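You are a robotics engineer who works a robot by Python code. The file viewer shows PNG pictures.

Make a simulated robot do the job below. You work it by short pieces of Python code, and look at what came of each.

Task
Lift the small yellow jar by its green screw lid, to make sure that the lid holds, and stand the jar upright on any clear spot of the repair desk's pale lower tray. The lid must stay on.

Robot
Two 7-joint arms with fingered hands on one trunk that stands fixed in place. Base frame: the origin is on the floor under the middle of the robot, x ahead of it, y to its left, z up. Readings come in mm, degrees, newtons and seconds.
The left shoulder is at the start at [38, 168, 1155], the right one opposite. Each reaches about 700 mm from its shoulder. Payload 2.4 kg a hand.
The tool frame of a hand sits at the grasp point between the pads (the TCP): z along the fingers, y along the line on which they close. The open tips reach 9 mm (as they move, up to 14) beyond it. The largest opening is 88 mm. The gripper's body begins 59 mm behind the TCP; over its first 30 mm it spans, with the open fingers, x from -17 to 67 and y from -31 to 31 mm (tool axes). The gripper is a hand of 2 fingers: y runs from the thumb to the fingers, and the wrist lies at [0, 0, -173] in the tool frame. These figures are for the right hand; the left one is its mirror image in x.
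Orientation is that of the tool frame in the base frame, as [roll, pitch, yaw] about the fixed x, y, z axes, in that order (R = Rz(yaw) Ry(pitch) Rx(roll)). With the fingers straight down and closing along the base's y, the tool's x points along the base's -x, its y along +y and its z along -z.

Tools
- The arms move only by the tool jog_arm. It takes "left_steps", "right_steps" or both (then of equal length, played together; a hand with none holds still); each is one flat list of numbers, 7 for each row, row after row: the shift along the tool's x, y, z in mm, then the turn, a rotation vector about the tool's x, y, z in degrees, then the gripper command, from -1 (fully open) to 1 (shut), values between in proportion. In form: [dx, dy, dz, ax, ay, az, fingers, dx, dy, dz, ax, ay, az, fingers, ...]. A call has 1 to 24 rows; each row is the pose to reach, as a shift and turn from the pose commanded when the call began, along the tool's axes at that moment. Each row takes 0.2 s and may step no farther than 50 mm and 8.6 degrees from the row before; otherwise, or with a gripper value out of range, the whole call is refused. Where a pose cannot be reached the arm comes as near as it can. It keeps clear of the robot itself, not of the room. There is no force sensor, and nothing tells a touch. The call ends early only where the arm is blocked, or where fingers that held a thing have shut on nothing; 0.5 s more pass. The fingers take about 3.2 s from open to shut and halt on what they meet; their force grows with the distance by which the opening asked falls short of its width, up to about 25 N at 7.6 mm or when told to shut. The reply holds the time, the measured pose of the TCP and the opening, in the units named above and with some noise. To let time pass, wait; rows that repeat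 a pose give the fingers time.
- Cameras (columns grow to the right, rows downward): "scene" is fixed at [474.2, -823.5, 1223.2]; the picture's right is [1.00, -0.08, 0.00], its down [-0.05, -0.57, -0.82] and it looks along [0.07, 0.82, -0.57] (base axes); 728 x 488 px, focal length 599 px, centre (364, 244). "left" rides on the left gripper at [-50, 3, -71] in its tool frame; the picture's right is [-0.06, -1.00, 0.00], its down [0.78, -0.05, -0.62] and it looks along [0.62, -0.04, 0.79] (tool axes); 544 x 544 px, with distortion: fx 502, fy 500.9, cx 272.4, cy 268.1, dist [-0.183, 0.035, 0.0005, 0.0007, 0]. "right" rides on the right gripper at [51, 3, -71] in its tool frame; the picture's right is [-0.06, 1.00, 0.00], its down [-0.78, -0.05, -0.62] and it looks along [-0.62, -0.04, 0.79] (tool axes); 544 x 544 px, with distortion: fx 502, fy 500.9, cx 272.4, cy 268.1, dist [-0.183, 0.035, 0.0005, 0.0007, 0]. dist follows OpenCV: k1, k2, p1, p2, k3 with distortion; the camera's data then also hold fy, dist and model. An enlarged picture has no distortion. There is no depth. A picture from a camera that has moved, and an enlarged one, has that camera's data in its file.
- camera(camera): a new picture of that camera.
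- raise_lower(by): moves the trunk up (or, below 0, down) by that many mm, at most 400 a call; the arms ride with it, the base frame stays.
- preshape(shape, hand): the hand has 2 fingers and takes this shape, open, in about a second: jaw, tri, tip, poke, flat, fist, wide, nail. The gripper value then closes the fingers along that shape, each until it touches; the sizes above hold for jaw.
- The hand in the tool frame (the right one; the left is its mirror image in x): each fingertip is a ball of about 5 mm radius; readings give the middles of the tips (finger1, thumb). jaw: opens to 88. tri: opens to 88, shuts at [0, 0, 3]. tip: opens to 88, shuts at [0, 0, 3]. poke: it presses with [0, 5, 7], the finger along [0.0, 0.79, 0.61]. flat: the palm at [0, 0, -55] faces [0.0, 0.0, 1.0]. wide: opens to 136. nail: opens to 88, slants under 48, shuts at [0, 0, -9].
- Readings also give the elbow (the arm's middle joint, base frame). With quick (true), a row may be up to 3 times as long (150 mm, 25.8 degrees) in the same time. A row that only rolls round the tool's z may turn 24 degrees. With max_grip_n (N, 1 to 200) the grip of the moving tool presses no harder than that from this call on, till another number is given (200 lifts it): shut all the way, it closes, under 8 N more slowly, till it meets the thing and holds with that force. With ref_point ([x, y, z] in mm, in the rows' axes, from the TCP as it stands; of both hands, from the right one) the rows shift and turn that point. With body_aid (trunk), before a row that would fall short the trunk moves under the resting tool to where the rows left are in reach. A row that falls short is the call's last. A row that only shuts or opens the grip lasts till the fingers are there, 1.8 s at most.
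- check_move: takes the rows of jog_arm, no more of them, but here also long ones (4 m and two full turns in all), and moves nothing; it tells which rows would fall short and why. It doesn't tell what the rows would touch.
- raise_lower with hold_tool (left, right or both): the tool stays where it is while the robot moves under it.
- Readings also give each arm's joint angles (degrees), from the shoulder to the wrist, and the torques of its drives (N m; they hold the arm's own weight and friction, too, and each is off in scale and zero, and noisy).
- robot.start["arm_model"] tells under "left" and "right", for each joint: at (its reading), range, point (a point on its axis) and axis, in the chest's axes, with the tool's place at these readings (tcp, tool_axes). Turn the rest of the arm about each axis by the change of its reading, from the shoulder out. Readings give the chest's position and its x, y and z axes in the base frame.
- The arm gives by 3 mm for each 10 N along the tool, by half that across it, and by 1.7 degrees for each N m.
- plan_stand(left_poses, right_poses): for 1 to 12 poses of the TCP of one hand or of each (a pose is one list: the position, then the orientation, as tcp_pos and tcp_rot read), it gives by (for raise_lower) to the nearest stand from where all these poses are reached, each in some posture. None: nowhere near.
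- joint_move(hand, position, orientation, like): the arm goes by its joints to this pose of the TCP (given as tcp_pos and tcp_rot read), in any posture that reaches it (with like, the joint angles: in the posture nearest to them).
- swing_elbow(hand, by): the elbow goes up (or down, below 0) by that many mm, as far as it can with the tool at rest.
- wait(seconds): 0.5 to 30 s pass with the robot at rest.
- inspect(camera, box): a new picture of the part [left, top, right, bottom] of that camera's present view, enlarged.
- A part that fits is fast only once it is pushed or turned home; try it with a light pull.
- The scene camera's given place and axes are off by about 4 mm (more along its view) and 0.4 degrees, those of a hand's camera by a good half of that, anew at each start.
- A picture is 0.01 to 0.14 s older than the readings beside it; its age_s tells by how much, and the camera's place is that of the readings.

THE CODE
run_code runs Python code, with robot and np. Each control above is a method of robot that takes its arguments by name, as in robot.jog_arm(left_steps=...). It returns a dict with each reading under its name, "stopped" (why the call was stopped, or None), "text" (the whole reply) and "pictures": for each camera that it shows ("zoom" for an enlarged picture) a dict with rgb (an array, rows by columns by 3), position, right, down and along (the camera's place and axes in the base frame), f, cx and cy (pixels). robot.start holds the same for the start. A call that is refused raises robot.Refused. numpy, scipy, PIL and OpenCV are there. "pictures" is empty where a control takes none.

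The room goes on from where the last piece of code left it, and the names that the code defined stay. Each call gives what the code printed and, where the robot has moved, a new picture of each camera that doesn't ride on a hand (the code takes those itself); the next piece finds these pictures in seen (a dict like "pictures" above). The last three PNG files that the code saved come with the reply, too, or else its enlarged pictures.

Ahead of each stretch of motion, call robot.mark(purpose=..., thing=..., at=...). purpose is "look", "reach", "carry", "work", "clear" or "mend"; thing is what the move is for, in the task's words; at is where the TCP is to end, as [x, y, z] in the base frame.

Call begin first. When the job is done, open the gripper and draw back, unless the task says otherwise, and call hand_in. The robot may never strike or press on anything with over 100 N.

Request:
begin()

```text
The code runs in /workdir/runs/start0.
time: 0.0
left_tcp_pos: [351.9, 57.9, 1018.6]
left_tcp_rot: [179.8, 0.0, 180.0]
left_gripper_width: 87.9
left_shape: jaw
left_fingertips: [[-0.4, 49.3, 2.9], [-0.1, -50.1, 3.2]]
left_joint angles: [82.8, 31.8, -68.6, 113.4, -93.0, 107.9, -10.7]
left_joint torques: [8.8, 0.84, 3.08, 0.87, -0.14, -0.03, -0.03]
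left_elbow: [279.0, 289.8, 1118.1]
right_tcp_pos: [347.4, -353.5, 969.2]
right_tcp_rot: [180.0, -0.1, -179.9]
right_gripper_width: 88.1
right_shape: jaw
right_fingertips: [[0.5, 48.7, 4.4], [-0.4, -48.9, 2.5]]
right_joint angles: [35.0, 71.1, -20.8, 106.0, 77.2, -105.2, -67.5]
right_joint torques: [5.49, 6.23, 3.03, 0.28, 0.06, -0.07, -0.01]
right_elbow: [109.7, -421.6, 1084.0]
trunk travel left (down, up): [-385.0, 465.0]
chest position: [21.6, -2.2, 1156.2]
chest axes: [[0.9973, -0.0001, -0.0732], [0.0002, 1.0, 0.001], [0.0732, -0.001, 0.9973]]
at 0 s; pictures: scene
```

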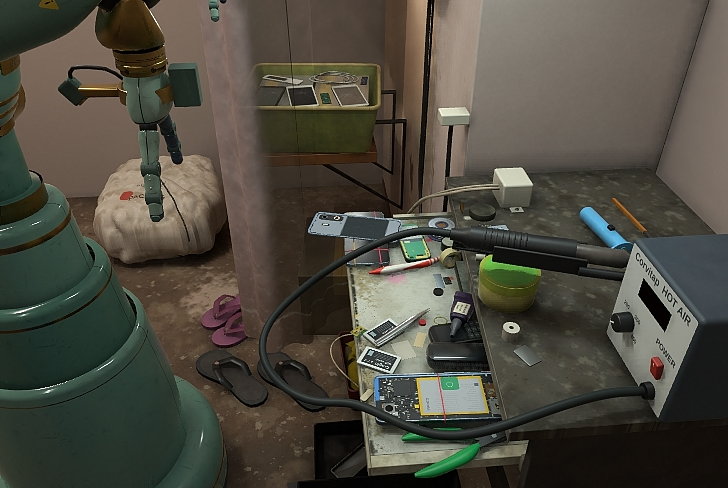

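```python
from PIL import Image
print(robot.start.keys())
print(robot.start['arm_model'])
def save(p,name): Image.fromarray(p['rgb']).save(name)
r=robot.inspect(camera='scene',box=[420,200,600,340]); save(r['pictures']['zoom'],'a.png'); z1=r['pictures']['zoom']
print({k:v for k,v in z1.items() if k!='rgb'}, z1['rgb'].shape)
r=robot.inspect(camera='scene',box=[290,190,560,488]); save(r['pictures']['zoom'],'b.png'); z2=r['pictures']['zoom']
r=robot.camera(camera='right'); save(r['pictures']['right'],'c.png'); r0=r['pictures']['right']
print({k:v for k,v in r0.items() if k!='rgb'})
```

```text
dict_keys(['stopped', 'text', 'time', 'left_tcp_pos', 'left_tcp_rot', 'left_gripper_width', 'left_shape', 'left_fingertips', 'left_joint angles', 'left_joint torques', 'left_elbow', 'right_tcp_pos', 'right_tcp_rot', 'right_gripper_width', 'right_shape', 'right_fingertips', 'right_joint angles', 'right_joint torques', 'right_elbow', 'trunk travel left (down, up)', 'chest position', 'chest axes', 'pictures', 'arm_model'])
{'left': {'at': [82.79, 31.81, -68.58, 113.41, -92.96, 107.86, -10.69], 'range': [[-66.0, 170.0], [-23.0, 147.0], [-147.0, 147.0], [2.0, 144.0], [-164.0, 164.0], [-115.0, 115.0], [-172.0, 172.0]], 'point': [[16.3, 104.9, 0.1], [16.3, 169.0, 0.0], [84.7, 211.8, -8.5], [258.9, 289.8, -19.9], [298.2, 219.8, 6.3], [324.1, 61.0, 60.6], [328.3, 61.0, 5.8]], 'axis': [[-0.0001, -1.0, 0.001], [0.1224, 0.001, 0.9925], [-0.8434, -0.527, 0.1045], [0.0772, -0.3114, -0.9472], [-0.1528, 0.9351, -0.3198], [0.9799, 0.1852, 0.0734], [-0.0749, 0.0009, 0.9972]], 'slides': [False, False, False, False, False, False, False], 'tcp': [337.1, 60.9, -112.0], 'tool_axes': [[-0.9972, 0.0002, -0.0749], [0.0002, 1.0, -0.0009], [0.0749, -0.0009, -0.9972]]}, 'right': {'at': [35.05, 71.14, -20.85, 106.0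, 77.15, -105.15, -67.45], 'range': [[-66.0, 170.0], [-23.0, 147.0], [-147.0, 147.0], [2.0, 144.0], [-164.0, 164.0], [-115.0, 115.0], [-172.0, 172.0]], 'point': [[16.2, -102.5, 0.3], [16.2, -166.6, 0.4], [31.4, -243.4, -21.0], [93.0, -419.4, -63.5], [174.5, -413.9, -42.4], [322.1, -350.8, 13.0], [326.2, -350.9, -41.9]], 'axis': [[-0.0001, -1.0, 0.001], [-0.8168, -0.0005, -0.5769], [0.1864, -0.9466, -0.263], [-0.2195, -0.3011, 0.928], [0.8692, 0.3717, 0.3262], [0.3832, -0.9231, 0.0307], [0.0745, -0.0022, -0.9972]], 'slides': [False, False, False, False, False, False, False], 'tcp': [335.0, -351.2, -159.6], 'tool_axes': [[-0.9972, -0.0011, -0.0745], [-0.0009, 1.0, -0.0023], [0.0745, -0.0022, -0.9972]]}}
{'position': array([ 474.2, -823.5, 1223.2]), 'right': array([ 0.9968, -0.0802,  0.    ]), 'down': array([-0.0457, -0.5677, -0.822 ]), 'along': array([ 0.0659,  0.8193, -0.5695]), 'f': 2088.9, 'cx': -144.9, 'cy': 153.4, 'age_s': 0.088} (488, 728, 3)
{'position': array([ 295.8, -348.9, 1039.8]), 'right': array([ 6.21e-02,  9.98e-01, -7.00e-04]), 'down': array([ 0.7861, -0.0485,  0.6163]), 'along': array([ 0.615 , -0.0388, -0.7876]), 'f': 502.0, 'cx': 272.4, 'cy': 268.1, 'fy': 500.9, 'dist': array([-0.183 ,  0.035 ,  0.0005,  0.0007,  0.    ]), 'model': 'radial', 'age_s': 0.042}
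at 0 s; pictures: a.png, b.png, c.png
```

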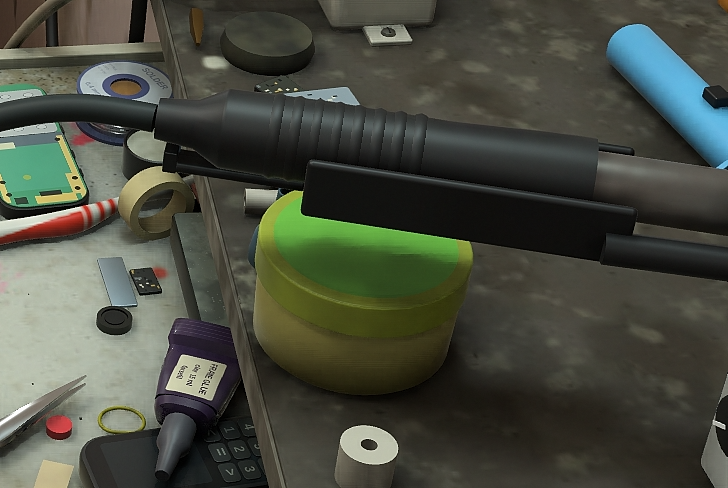

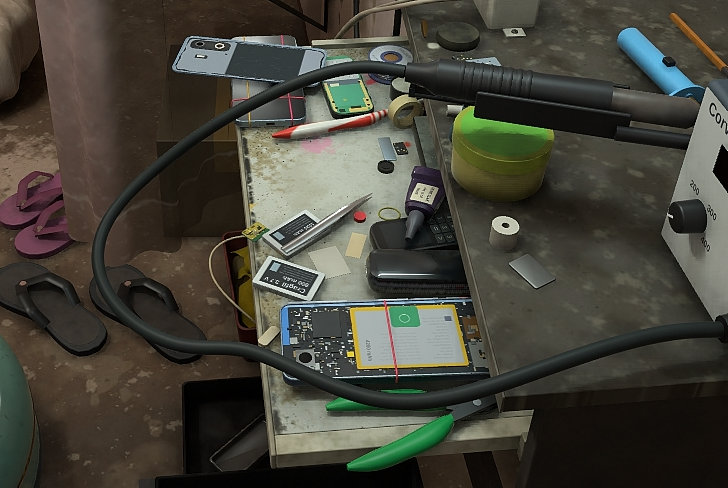

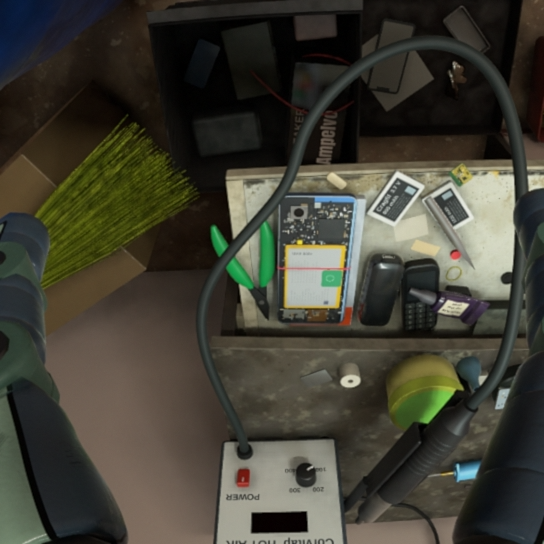

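```python
r=robot.camera(camera='left'); save(r['pictures']['left'],'a.png'); l0=r['pictures']['left']
print({k:v for k,v in l0.items() if k!='rgb'})
r=robot.inspect(camera='right',box=[340,320,544,524]); save(r['pictures']['zoom'],'b.png'); rz1=r['pictures']['zoom']
print({k:v for k,v in rz1.items() if k!='rgb'})
r=robot.camera(camera='scene'); s0=r['pictures']['scene']
Image.fromarray(s0['rgb']).resize((1456,976),Image.LANCZOS).save('c.png')
```

```text
{'position': array([ 404.3,   61.6, 1090.2]), 'right': array([ 6.25e-02, -9.98e-01,  1.00e-04]), 'down': array([-0.7836, -0.049 ,  0.6194]), 'along': array([-0.6182, -0.0388, -0.7851]), 'f': 502.0, 'cx': 272.4, 'cy': 268.1, 'fy': 500.9, 'dist': array([-0.183 ,  0.035 ,  0.0005,  0.0007,  0.    ]), 'model': 'radial', 'age_s': 0.038}
{'position': array([ 295.8, -348.9, 1039.8]), 'right': array([ 6.21e-02,  9.98e-01, -7.00e-04]), 'down': array([ 0.7861, -0.0485,  0.6163]), 'along': array([ 0.615 , -0.0388, -0.7876]), 'f': 1154.0, 'cx': -156.2, 'cy': -118.9, 'age_s': 0.042}
at 0 s; pictures: a.png, b.png, c.png
```

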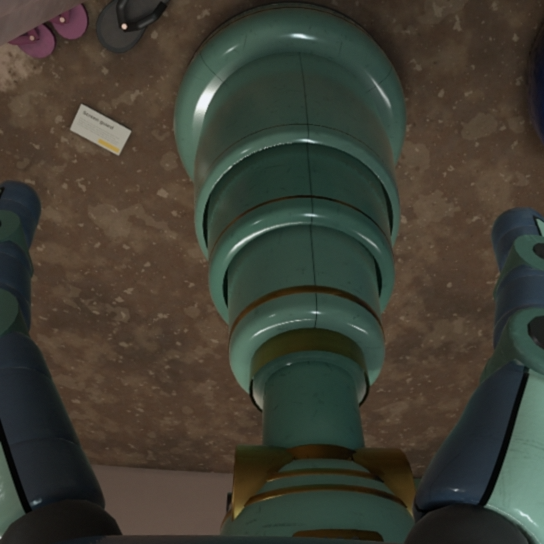

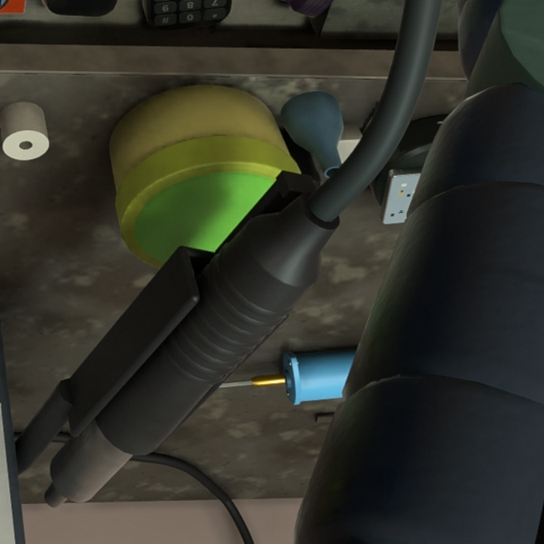

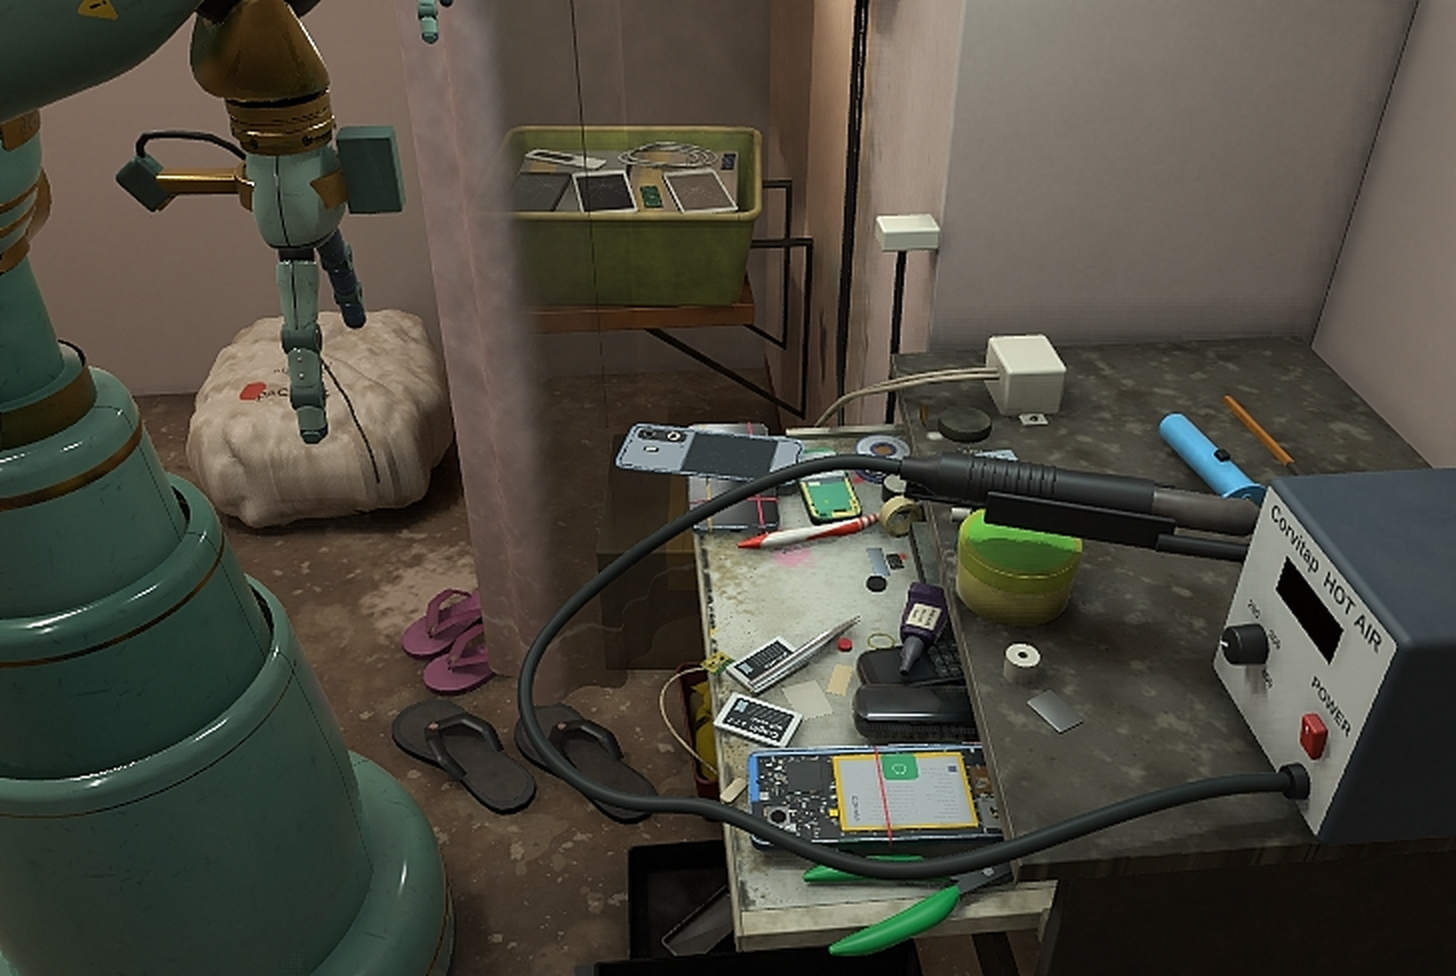

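```python
import cv2
def ray(p,u,v):
    if 'dist' in p and p.get('dist') is not None:
        K=np.array([[p['f'],0,p['cx']],[0,p.get('fy',p['f']),p['cy']],[0,0,1]])
        x,y=cv2.undistortPointsIter(np.array([[[u,v]]],float),K,np.array(p['dist']),None,None,(3,100,1e-9))[0,0]
    else:
        x,y=(u-p['cx'])/p['f'],(v-p['cy'])/p['f']
    d=np.array(p['along'])+x*np.array(p['right'])+y*np.array(p['down'])
    return np.array(p['position'],float),d/np.linalg.norm(d)
def proj(p,P):
    P=np.atleast_2d(P)-np.array(p['position'])
    x=P@np.array(p['right']);y=P@np.array(p['down']);z=P@np.array(p['along'])
    x=x/z;y=y/z
    if 'dist' in p and p.get('dist') is not None:
        k1,k2,p1,p2,k3=p['dist'];r2=x*x+y*y;s=1+k1*r2+k2*r2*r2
        x,y=x*s+2*p1*x*y+p2*(r2+2*x*x),y*s+p1*(r2+2*y*y)+2*p2*x*y
    return np.c_[p['f']*x+p['cx'],p.get('fy',p['f'])*y+p['cy']]
def tri(*obs):
    A=np.zeros((3,3));b=np.zeros(3);R=[]
    for p,u,v in obs:
        o,d=ray(p,u,v);M=np.eye(3)-np.outer(d,d);A+=M;b+=M@o;R.append((o,M))
    X=np.linalg.solve(A,b)
    return X.round(1),[round(float(np.linalg.norm(M@(X-o))),1) for o,M in R]
def onz(p,u,v,z):
    o,d=ray(p,u,v);return (o+d*(z-o[2])/d[2]).round(1)
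print('roll top',tri((z1,368,444),(rz1,25,145)))
print('red cap',tri((z1,58,424),(r0,455,254)))
print('black cap',tri((z1,114,317),(r0,506,277)))
print('wand hose end',tri((z1,160,117),(rz1,322,214)))
print('holder corner',tri((z1,310,162),(rz1,195,298)))
print('green sticker',tri((z2,404,318),(r0,330,278)))
print('power',tri((s0,657,366),(r0,242,477)))
print('desk corner',tri((z2,499,395),(r0,212,348)))
r=robot.inspect(camera='right',box=[350,150,544,344]); save(r['pictures']['zoom'],'a.png'); rz2=r['pictures']['zoom']
r=robot.inspect(camera='scene',box=[330,230,500,380]); save(r['pictures']['zoom'],'b.png'); z3=r['pictures']['zoom']
r=robot.inspect(camera='scene',box=[455,235,565,325]); save(r['pictures']['zoom'],'c.png'); z4=r['pictures']['zoom']
```

```text
roll top (array([ 696.8, -294.9,  719.5]), [1.8, 1.8])
red cap (array([ 610.7, -177.5,  629.8]), [1.5, 1.5])
black cap (array([ 645.7, -113. ,  631.4]), [2.7, 2.7])
wand hose end (array([ 633.6, -208. ,  803.7]), [1.4, 1.4])
holder corner (array([ 678.3, -245.1,  806.4]), [2.1, 2.1])
green sticker (array([ 623.8, -309.9,  642.4]), [1.0, 1.0])
power (array([ 809.9, -412.8,  762.1]), [4.5, 4.5])
desk corner (array([ 656.9, -431. ,  701.7]), [0.6, 0.6])
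at 0 s; pictures: a.png, b.png, c.png
```

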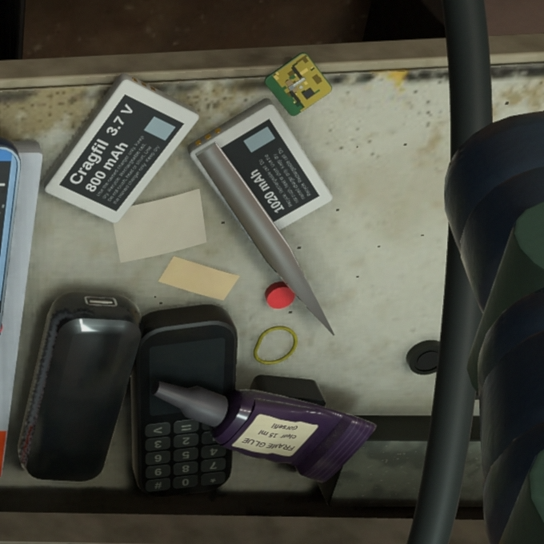

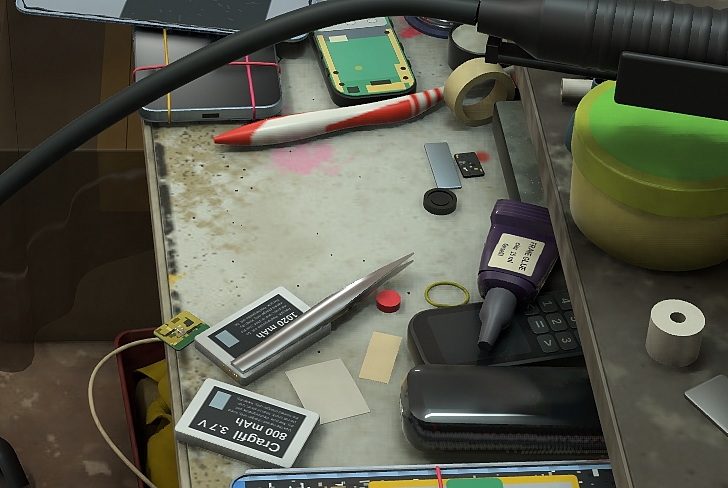

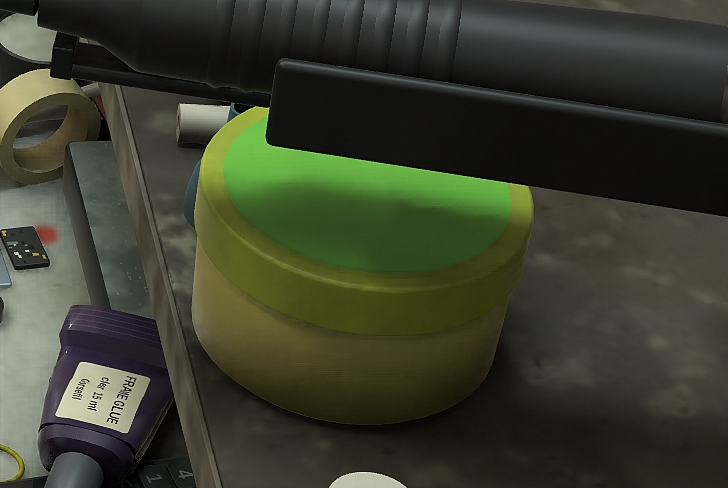

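```python
from scipy.optimize import least_squares
r=robot.inspect(camera='right',box=[375,340,495,460]); rz3=r['pictures']['zoom']
gA=[(225,170),(232,200),(260,232),(310,258),(360,270),(410,273),(460,263),(498,240),(511,210),(508,185),(240,135),(265,120)]
gB=[(133,228),(141,205),(165,185),(200,174),(235,172),(270,178),(140,248),(160,262)]
def onz_(p,u,v,z):
    o,d=ray(p,u,v);return (o+d*(z-o[2])/d[2])
def res(q):
    return [np.linalg.norm(onz_(p,u,v,q[2])[:2]-q[:2])-q[3] for p,G in((z4,gA),(rz1,gB)) for u,v in G]
s=least_squares(res,[700,-220,750,30]);print(s.x,np.round(s.fun,1))
def circ(c,r,z,n=90):
    t=np.linspace(0,2*np.pi,n);return np.c_[c[0]+r*np.cos(t),c[1]+r*np.sin(t),np.full(n,z)]
def draw(p,curves,name,sc=1):
    im=np.ascontiguousarray(cv2.resize(p['rgb'],None,fx=sc,fy=sc,interpolation=cv2.INTER_CUBIC))
    cols=[(255,0,0),(0,255,255),(255,0,255),(255,255,255),(0,100,255),(255,160,0)]
    for i,C in enumerate(curves):
        uv=(proj(p,C)+.5)*sc-.5
        for a in uv: cv2.circle(im,(int(round(a[0])),int(round(a[1]))),1,cols[i%6],-1)
    Image.fromarray(im).save(name)
c=s.x[:2];zt=s.x[2]
cur=[circ(c,s.x[3],zt),circ(c,37,zt-2),circ(c,37,zt-17),circ(c,36,704)]
draw(z4,cur,'a.png');draw(rz3,cur,'b.png',2)
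```

```text
[ 713.46690703 -217.86204517  750.01565116   34.27168141] [-1.6 -2.2 -2.6 -3.1 -3.2 -2.4 -1.6 -0.2  0.6  1.5 -0.1  0.1  2.2  4.
  4.7  3.1  1.2 -0.   0.7 -1. ]
at 0 s; pictures: a.png, b.png
```

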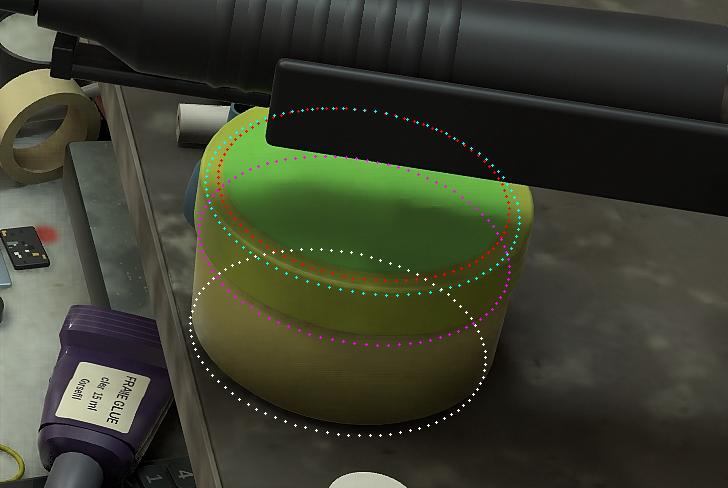

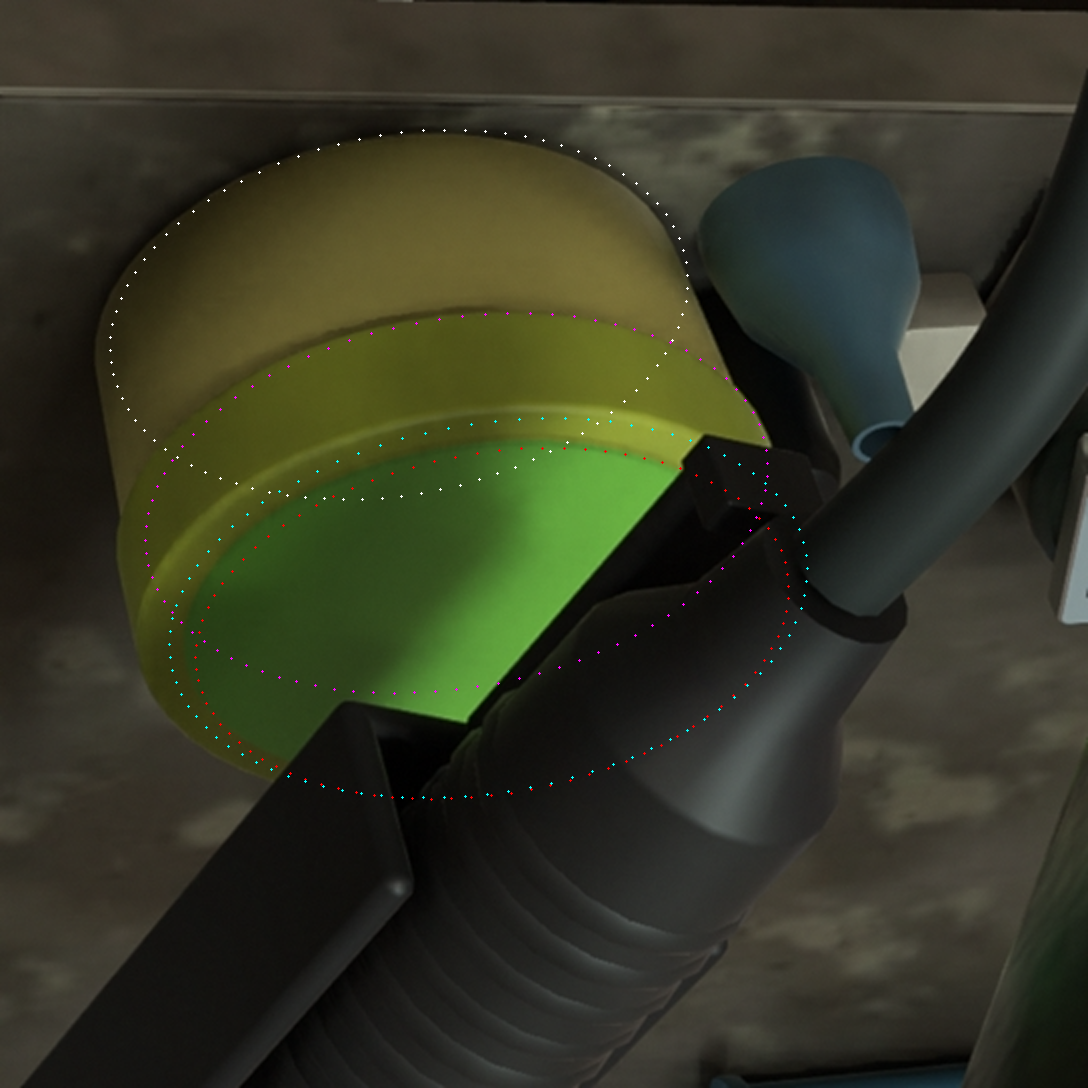

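```python
r=robot.inspect(camera='scene',box=[435,210,545,290]); z5=r['pictures']['zoom']; draw(z5,[],'a.png',2)
r=robot.inspect(camera='scene',box=[540,220,660,300]); z6=r['pictures']['zoom']; draw(z6,[],'b.png',1)
r=robot.inspect(camera='scene',box=[20,0,260,240]); z7=r['pictures']['zoom']
from scipy.spatial.transform import Rotation as Rot
def RM(e): return Rot.from_euler('xyz',e,degrees=True).as_matrix()
st=robot.start
Rr=RM(st['right_tcp_rot']);pr=np.array(st['right_tcp_pos'])
tips=np.array(st['right_fingertips'])@Rr.T+pr
gr=[np.array([[x,0,z] for x in range(-60,101,10)])@Rr.T+pr for z in (-50,-100,-150,-200)]
ax=np.array([[0,0,z] for z in range(-200,1,10)])@Rr.T+pr
draw(z7,[tips,ax]+gr,'c.png',2)
```

```text
at 0 s; pictures: a.png, b.png, c.png
```

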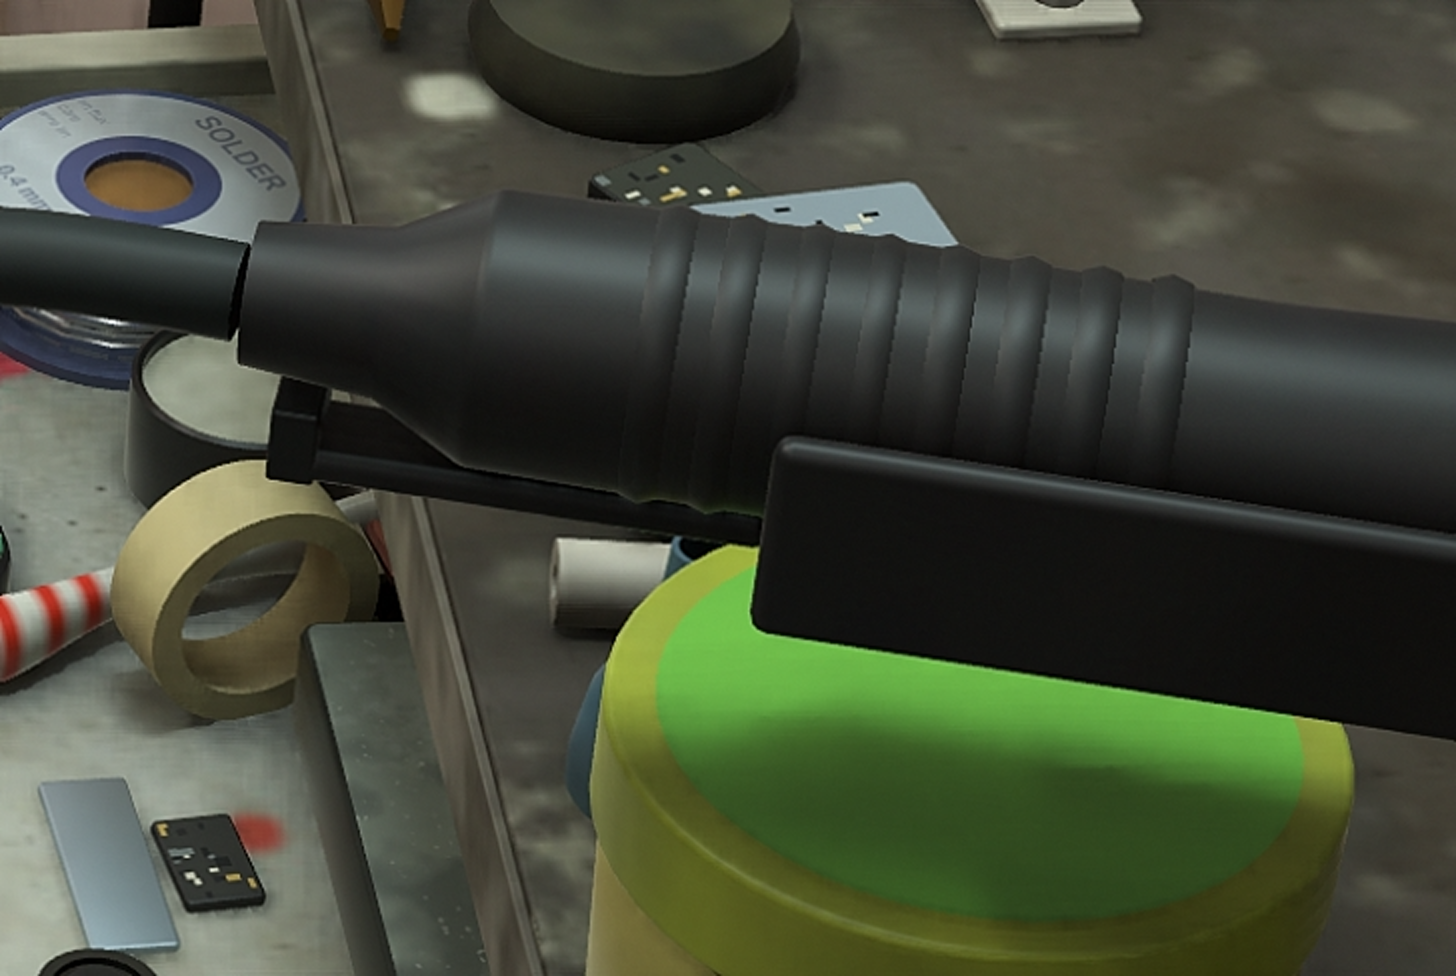

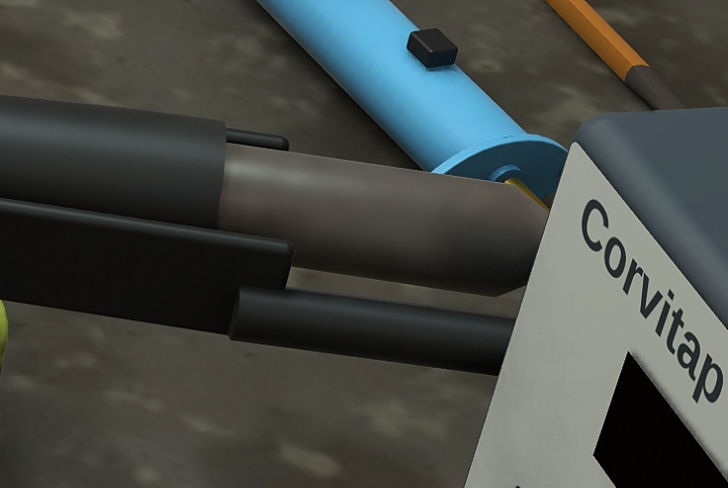

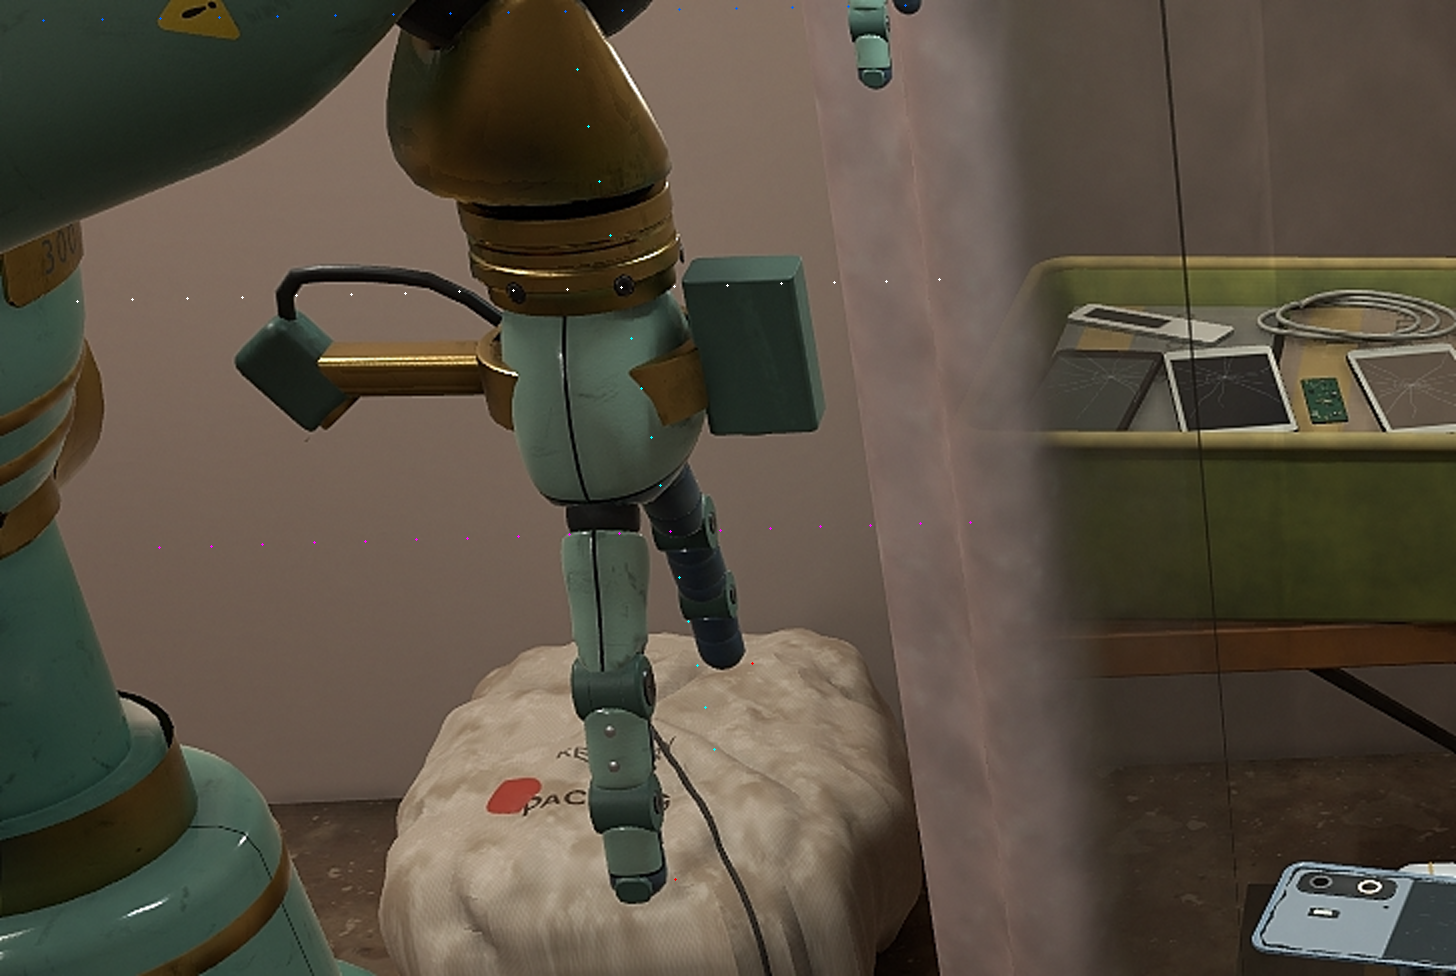

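```python
Rl=RM(st['left_tcp_rot']);pl=np.array(st['left_tcp_pos'])
T0=np.array([[0,49.3,3],[0,-49.7,3]])
tipsR=T0@Rr.T+pr; tipsL=T0@Rl.T+pl
known=[(z7,360.5,324,tipsR[0]),(z7,318,439.5,tipsR[1]),(z7,437,36.5,tipsL[1])]
pairs=[((z3,388,298),(rz2,279,296)),((z3,440,198),(rz2,425,358)),((z3,447,294),(rz2,275,344)),
((z3,374,331),(rz2,238,274)),((z3,403,337),(rz2,224,300)),((z3,388,383),(rz2,159,282)),((z3,359,377),(rz2,171,256)),
((z3,339,358),(rz2,206,242)),((z3,370,411),(rz2,120,262)),((z3,285,372),(rz2,201,189)),
((z1,368,444),(rz1,25,145)),((z5,395,222),(rz3,200,444)),((z2,404,318),(r0,330,278)),((z5,122,146),(rz3,426,300))]
def adj(p,q):
    R=Rot.from_rotvec(q[3:],degrees=True).as_matrix();d=dict(p)
    d['position']=np.array(p['position'])+q[:3]
    for k in('right','down','along'): d[k]=R@np.array(p[k])
    return d
def tri_(*obs):
    A=np.zeros((3,3));b=np.zeros(3)
    for p,u,v in obs:
        o,d=ray(p,u,v);M=np.eye(3)-np.outer(d,d);A+=M;b+=M@o
    return np.linalg.solve(A,b)
def miss(p,u,v,X):
    o,d=ray(p,u,v);return np.cross(d,X-o)
def res(q):
    out=list(q[:3]/4)+list(q[3:6]/.35)+list(q[6:9]/2)+list(q[9:]/.2)
    for p,u,v,X in known: out+=list(miss(adj(p,q[:6]),u,v,X)/1.0)
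    for a,b in pairs:
        A=(adj(a[0],q[:6]),)+a[1:];B=(adj(b[0],q[6:]),)+b[1:]
        X=tri_(A,B);out+=list(miss(*A,X)/.5)
    return np.array(out)
s=least_squares(res,np.zeros(12));print(s.x.round(2));print(np.linalg.norm(s.fun[12:].reshape(-1,3),axis=1).round(1))
qs,qr=s.x[:6],s.x[6:]
S=lambda p:adj(p,qs); H=lambda p:adj(p,qr)
for a,b in pairs: print(tri((S(a[0]),)+a[1:],(H(b[0]),)+b[1:]))
def res(q):
    return [np.linalg.norm(onz_(p,u,v,q[2])[:2]-q[:2])-q[3] for p,G in((S(z4),gA),(H(rz1),gB)) for u,v in G]
s=least_squares(res,[700,-220,750,30]);print(s.x,np.round(s.fun,1))
c=s.x[:2];zt=s.x[2]
cur=[circ(c,s.x[3],zt),circ(c,39,zt-2),circ(c,39,zt-17),circ(c,37,704)]
draw(S(z4),cur,'a.png');draw(H(rz3),cur,'b.png',2)
```

```text
[ 5.1   1.1  -1.5  -0.16  0.25 -0.26  0.66  0.14 -0.07  0.06 -0.17  0.06]
[0.5 0.5 0.3 0.4 1.  0.4 0.7 0.3 0.7 0.4 0.6 0.1 1.  0.9 0.8 0.5 2.3]
(array([ 618. , -174.1,  623. ]), [0.2, 0.2])
(array([ 654.2, -107.5,  624. ]), [0.5, 0.5])
(array([ 646.1, -170. ,  619.5]), [0.2, 0.2])
(array([ 609.1, -190.6,  618.9]), [0.3, 0.3])
(array([ 621.8, -194.6,  618.5]), [0.2, 0.2])
(array([ 610.5, -222.5,  618.7]), [0.4, 0.4])
(array([ 598.1, -218.9,  619.3]), [0.2, 0.2])
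(array([ 591.4, -206.3,  619.6]), [0.3, 0.3])
(array([ 599.8, -239. ,  619. ]), [0.0, 0.0])
(array([ 567.1, -211.2,  618.3]), [0.5, 0.5])
(array([ 703.6, -293.9,  714.9]), [0.4, 0.4])
(array([ 686.5, -242.8,  801.9]), [0.4, 0.4])
(array([ 629.8, -308.9,  637.1]), [0.2, 0.2])
(array([ 639.7, -205.7,  799.9]), [1.2, 1.2])
[ 720.72150221 -217.3414395   745.45820027   34.00146654] [-0.5 -0.6 -0.6 -1.  -1.2 -0.8 -0.5  0.1  0.1  0.4  0.1 -0.3  0.2  1.3
  2.   0.9 -0.1  0.2  0.1  0.1]
at 0 s; pictures: a.png, b.png
```

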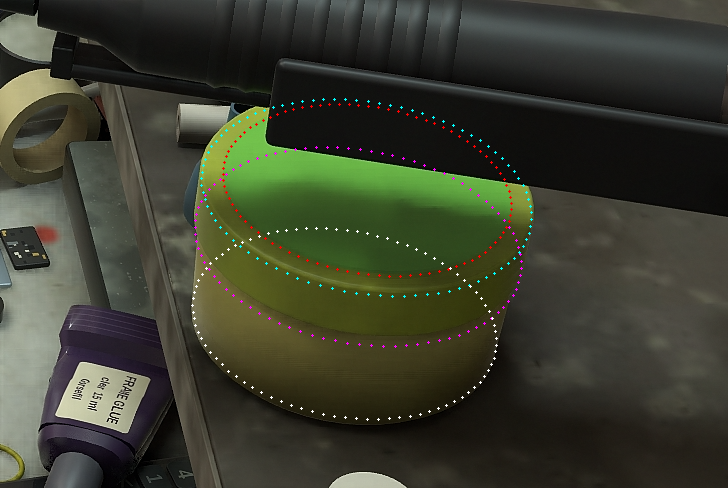

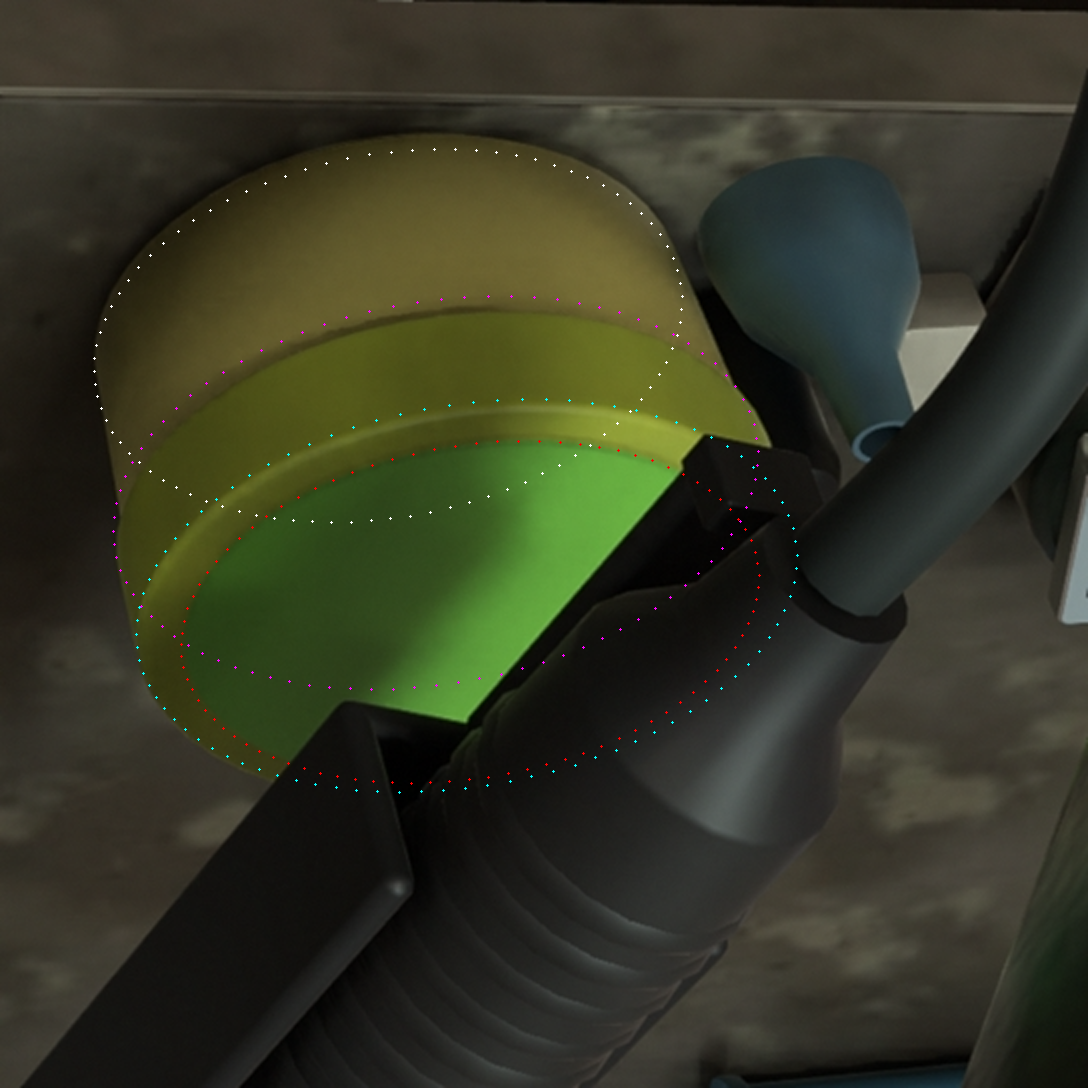

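```python
def T(a,b): return tri((S(a[0]),)+a[1:],(H(b[0]),)+b[1:])
print('desk corner',T((z2,499,395),(r0,212,348)))
print('holder low corner',T((z5,378,315),(rz3,172,351)))
print('holder far top corner',T((z6,288,243),(rz1,73,435)))
print('holder stop low corner',T((z5,134,238),(rz3,352,218)))
print('bottle mouth',T((z5,352,272),(rz3,443,220)))
print('wand metal start centre',T((z6,222,186),(rz1,122,432)))
print('wand metal end centre',T((z6,505,238),(rz1,70,485)))
# hose
from scipy.interpolate import splprep,splev
hr=np.array([(475,400),(500,370),(513,320),(518,270),(521,200),(515,130),(495,83),(465,53),(425,43),(380,55),(340,82),(312,120),(297,160),(280,195),(245,235),(213,280),(202,325),(212,375),(235,420),(246,452)],float)
hs=np.array([(452,234),(420,231),(390,238),(350,257),(310,283),(280,310),(264,340),(268,372),(290,393),(330,402),(360,406),(400,424),(450,436),(500,428),(550,408),(600,393),(645,390)],float)
def spl(P,n):
    t,u=splprep(P.T,s=0);return np.array(splev(np.linspace(0,1,n),t)).T
A=spl(hr,120);B=spl(hs,120)
RA=[ray(H(r0),*a) for a in A];RB=[ray(S(s0),*b) for b in B]
D=np.array([[abs((ob-oa)@np.cross(da,db))/np.linalg.norm(np.cross(da,db)) for ob,db in RB] for oa,da in RA])
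C=np.full((121,121),1e9);C[0,0]=0
for i in range(120):
    for j in range(120): C[i+1,j+1]=D[i,j]+min(C[i,j],C[i,j+1]+.5,C[i+1,j]+.5)
i=j=120;path=[]
while i>0 and j>0:
    path.append((i-1,j-1));k=np.argmin([C[i-1,j-1],C[i-1,j]+.5,C[i,j-1]+.5]);i,j=[(i-1,j-1),(i-1,j),(i,j-1)][k]
hose=np.array([tri_((H(r0),*A[i]),(S(s0),*B[j])) for i,j in path[::-1]])
print(hose[::5].round())
for n,uv,z in [('pen tip',(215,140),623),('pen mid',(330,128),622),('pen end',(440,100),624),('tweezer tip',(413,254),630),('battery corner',(283,288),624),('black cap',(440,198),624),('blue plate',(425,144),620),('blue plate',(434,188),620),('tray edge',(160,150),619),('tray edge',(175,290),619),('tray rim',(150,150),625),('phone stack',(143,122),619),('phone stack',(282,118),619),('tape',(478,125),619),('greybox',(497,104),645)]:
    print(n,onz(S(z3),*uv,z))
print('glue end',T((z3,497,200),(rz2,376,421)),T((z3,484,345),(rz2,157,390)))
print('desk edge',onz(S(z5),150,40,697),onz(S(z5),265,480,697),onz(H(rz3),5,47,697),onz(H(rz3),540,54,697))
print('bottle base',onz(H(rz3),410,78,697),onz(H(rz3),350,118,708),onz(H(rz3),458,135,708))
print('charger',onz(S(s0),503,206,697),onz(S(s0),531,204,697),'puck',onz(S(s0),482,213,705))
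print('station',onz(S(s0),608,333,697),onz(S(s0),660,420,697))
```

```text
desk corner (array([ 662.2, -431.5,  698.3]), [0.2, 0.2])
holder low corner (array([ 685.5, -243.9,  780. ]), [0.2, 0.2])
holder far top corner (array([ 786.2, -281.4,  802.7]), [1.0, 1.0])
holder stop low corner (array([ 641.9, -212.7,  779.8]), [0.2, 0.2])
bottle mouth (array([ 705.4, -166.7,  733.6]), [0.3, 0.3])
wand metal start centre (array([ 780.6, -262.1,  803.9]), [0.1, 0.1])
wand metal end centre (array([ 830.5, -280.7,  802. ]), [0.4, 0.4])
[[ 643. -199.  793.]
 [ 609. -190.  795.]
 [ 575. -186.  787.]
 [ 548. -182.  774.]
 [ 522. -181.  759.]
 [ 502. -176.  741.]
 [ 477. -175.  723.]
 [ 456. -172.  704.]
 [ 432. -179.  687.]
 [ 410. -192.  671.]
 [ 395. -214.  657.]
 [ 391. -243.  654.]
 [ 400. -271.  644.]
 [ 422. -294.  627.]
 [ 442. -317.  639.]
 [ 469. -332.  647.]
 [ 497. -345.  658.]
 [ 521. -365.  669.]
 [ 546. -389.  675.]
 [ 572. -413.  685.]
 [ 598. -428.  693.]
 [ 626. -436.  704.]
 [ 652. -436.  711.]
 [ 679. -432.  718.]
 [ 708. -425.  723.]
 [ 739. -418.  726.]
 [ 770. -413.  725.]
 [ 802. -411.  724.]]
pen tip [551.  -50.4 623. ]
pen mid [610.  -44.5 622. ]
pen end [669.3 -28.7 624. ]
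tweezer tip [ 632.9 -152.9  630. ]
battery corner [ 571.5 -164.   624. ]
black cap [ 654.5 -106.9  624. ]
blue plate [656.1 -59.3 620. ]
blue plate [654.2 -94.3 620. ]
tray edge [523.2 -51.  619. ]
tray edge [ 522.9 -155.4  619. ]
tray rim [517.8 -58.2 625. ]
phone stack [516.1 -27.  619. ]
phone stack [587.4 -30.  619. ]
tape [686.2 -44.9 619. ]
greybox [690.1 -62.4 645. ]
glue end (array([ 676.5, -127.7,  637.5]), [0.6, 0.6]) (array([ 651. , -223.3,  638.8]), [0.5, 0.5])
desk edge [695.6  -8.1 697. ] [ 682.7 -194.   697. ] [ 678.5 -266.8  697. ] [ 689.2 -134.3  697. ]
bottle base [ 696.2 -164.8  697. ] [ 697.3 -182.7  708. ] [ 705.5 -154.7  708. ]
charger [782.9  17.2 697. ] [831.7  19.3 697. ] puck [738.4 -13.9 705. ]
station [ 830.1 -295.7  697. ] [ 829.6 -430.9  697. ]
at 0 s; pictures: none, as the robot has not moved
```

```python
def ori(psi,th,hand,camup=True):
    p,t=np.radians([psi,th])
    z=np.array([np.cos(p)*np.cos(t),np.sin(p)*np.cos(t),-np.sin(t)])
    up=np.array([np.cos(p)*np.sin(t),np.sin(p)*np.sin(t),np.cos(t)])
    x=up*(1 if camup else -1)*(1 if hand=='right' else -1)
    return np.c_[x,np.cross(z,x),z]
def eul(R): return Rot.from_matrix(R).as_euler('xyz',degrees=True)
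def pose(p,R): return [float(v) for v in list(p)+list(eul(R))]
J=np.array([721,-216,738.]);G=np.array([583,-107,660.])
r=robot.plan_stand(left_poses=[pose(J,ori(-60,30,'left'))]);print(r)
for hand in('left','right'):
  for psi,th in[(-90,45),(-75,40),(-60,30),(-50,25),(-40,15),(-20,5),(0,15),(30,10),(50,10),(70,10)]:
    o=[]
    for cu in(True,False):
        R=ori(psi,th,hand,cu)
        r=robot.plan_stand(**{hand+'_poses':[pose(J,R)]})
        o.append(r.get('by'))
    print(hand,psi,th,o)
```

```text
{'stopped': None, 'text': 'by: None', 'by': None, 'pictures': {}}
left -90 45 [None, None]
left -75 40 [None, None]
left -60 30 [None, None]
left -50 25 [None, None]
left -40 15 [None, None]
left -20 5 [None, None]
left 0 15 [None, None]
left 30 10 [None, None]
left 50 10 [None, None]
left 70 10 [None, None]
right -90 45 [None, None]
right -75 40 [None, None]
right -60 30 [None, None]
right -50 25 [None, None]
right -40 15 [None, None]
right -20 5 [-300.0, -300.0]
right 0 15 [-300.0, -300.0]
right 30 10 [None, None]
right 50 10 [None, None]
right 70 10 [None, None]
at 0 s; pictures: scene
```

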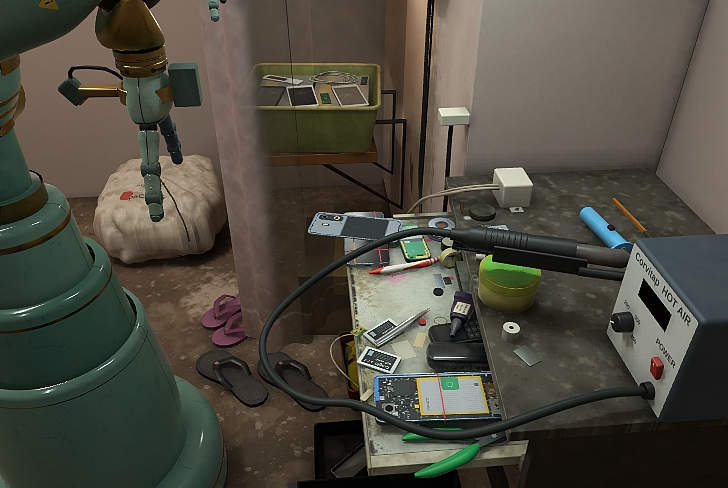

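```python
import time
t0=time.time()
print('      ',list(range(-10,50,10)))
for psi in range(-40,41,10):
    print(psi,[robot.plan_stand(right_poses=[pose(J,ori(psi,th,'right'))]).get('by') for th in range(-10,50,10)])
print(time.time()-t0)
for x in range(700,790,10):
    print(x,robot.plan_stand(right_poses=[pose([x,-170,738],ori(0,5,'right'))]).get('by'))
```

```text
[-10, 0, 10, 20, 30, 40]
code9:6: UserWarning: Gimbal lock detected. Setting third angle to zero since it is not possible to uniquely determine all angles.
  print(psi,[robot.plan_stand(right_poses=[pose(J,ori(psi,th,'right'))]).get('by') for th in range(-10,50,10)])
-40 [None, None, None, None, None, None]
-30 [None, -300.0, -300.0, -300.0, None, None]
-20 [-300.0, -300.0, -300.0, -300.0, -300.0, None]
-10 [-300.0, -300.0, -300.0, -300.0, -300.0, None]
0 [-300.0, -300.0, -300.0, -300.0, -300.0, None]
10 [-300.0, -300.0, -300.0, -300.0, -300.0, None]
20 [None, -300.0, -300.0, -300.0, None, None]
30 [None, None, None, None, None, None]
40 [None, None, None, None, None, None]
6.823406457901001
700 -300.0
710 -300.0
720 -300.0
730 -300.0
740 -300.0
750 -300.0
760 None
770 None
780 None
at 0 s; pictures: scene
```

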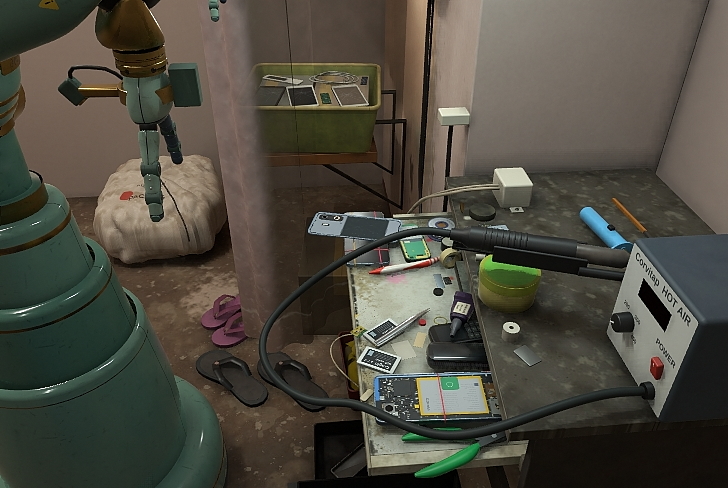

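```python
import warnings;warnings.filterwarnings('ignore')
def maxx(z,y=-170):
    lo,hi=300,900;b=None
    while hi-lo>3:
        m=(lo+hi)/2;r=robot.plan_stand(right_poses=[pose([m,y,z],ori(0,2,'right'))]).get('by')
        if r is None: hi=m
        else: lo=m;b=r
    return round(lo),b
for z in range(400,1301,75): print(z,maxx(z))
def rows_to(p0,R0,poses,g):
    out=[]
    for i,(p,R) in enumerate(poses):
        gi=g[i] if hasattr(g,'__len__') else g
        out+=list(R0.T@(np.array(p)-p0))+list(Rot.from_matrix(R0.T@R).as_rotvec(degrees=True))+[gi]
    return [float(v) for v in out]
for psi,th in[(-45,20),(-60,30),(45,10)]:
    print(robot.check_move(right_steps=rows_to(pr,Rr,[(J,ori(psi,th,'right'))],-1))['text'])
```

```text
400 (485, -300.0)
475 (595, -300.0)
550 (663, -300.0)
625 (710, -300.0)
700 (738, -300.0)
775 (757, -300.0)
850 (762, -300.0)
925 (755, -300.0)
1000 (736, -200.0)
1075 (722, -200.0)
1150 (708, -100.0)
1225 (701, 0.0)
1300 (694, 100.0)
right hand would fall short: row 1 (row 1: the arm is stretched; short by 211.0 mm and 65.0 degrees; the last pose is in reach with the trunk moved by -300.0 mm; with body_aid the robot looks for a place from which the rows are in reach)
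right fingertips at the last pose, as now bent (base frame): [[687.0, -253.0, 739.0], [756.0, -183.0, 739.0]]
right hand would fall short: row 1 (row 1: the arm is stretched; short by 230.0 mm and 64.0 degrees; no clear posture reaches the last pose from here; with body_aid the robot looks for a place from which the rows are in reach)
right fingertips at the last pose, as now bent (base frame): [[679.0, -243.0, 738.0], [763.0, -193.0, 738.0]]
right hand would fall short: row 1 (row 1: the arm is stretched; short by 289.0 mm and 91.0 degrees; the last pose is in reach with the trunk moved by -350.0 mm; with body_aid the robot looks for a place from which the rows are in reach)
right fingertips at the last pose, as now bent (base frame): [[757.0, -247.0, 739.0], [687.0, -178.0, 739.0]]
at 0 s; pictures: scene
```

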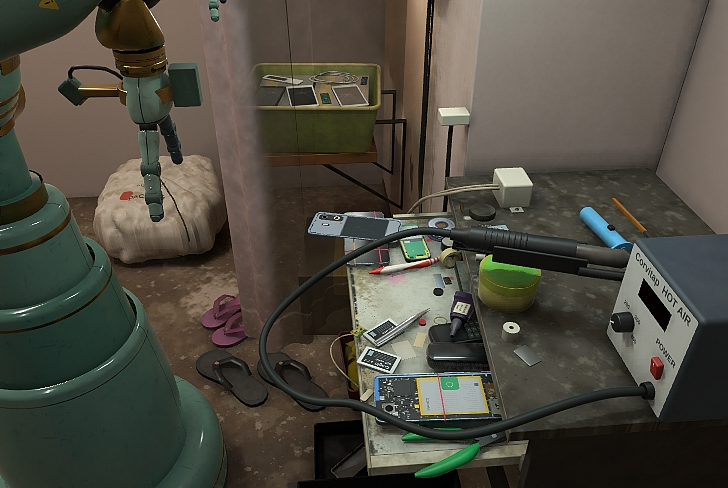

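```python
import re
def reach(p,R):
    t=robot.check_move(right_steps=rows_to(pr,Rr,[(p,R)],-1))['text']
    m=re.search(r'trunk moved by (-?[\d.]+)',t)
    return m.group(1) if m else ('lean' if 'lean' in t else None)
ths=[5,12,20,28,35,42]
print(ths)
for psi in(-65,-60,-55,-50,-45,-40,40,45,50,55,60):
    print(psi,[reach(J,ori(psi,th,'right')) for th in ths])
```

```text
[5, 12, 20, 28, 35, 42]
-65 [None, None, None, None, None, None]
-60 [None, None, None, None, None, None]
-55 [None, None, None, None, None, None]
-50 ['-350.0', '-350.0', '-350.0', '-350.0', None, None]
-45 ['-300.0', '-300.0', '-300.0', '-300.0', '-350.0', None]
-40 ['-300.0', '-300.0', '-300.0', '-300.0', '-300.0', '-350.0']
40 ['-350.0', '-350.0', '-350.0', '-350.0', None, None]
45 ['-350.0', '-350.0', '-350.0', None, None, None]
50 [None, None, None, None, None, None]
55 [None, None, None, None, None, None]
60 [None, None, None, None, None, None]
at 0 s; pictures: scene
```

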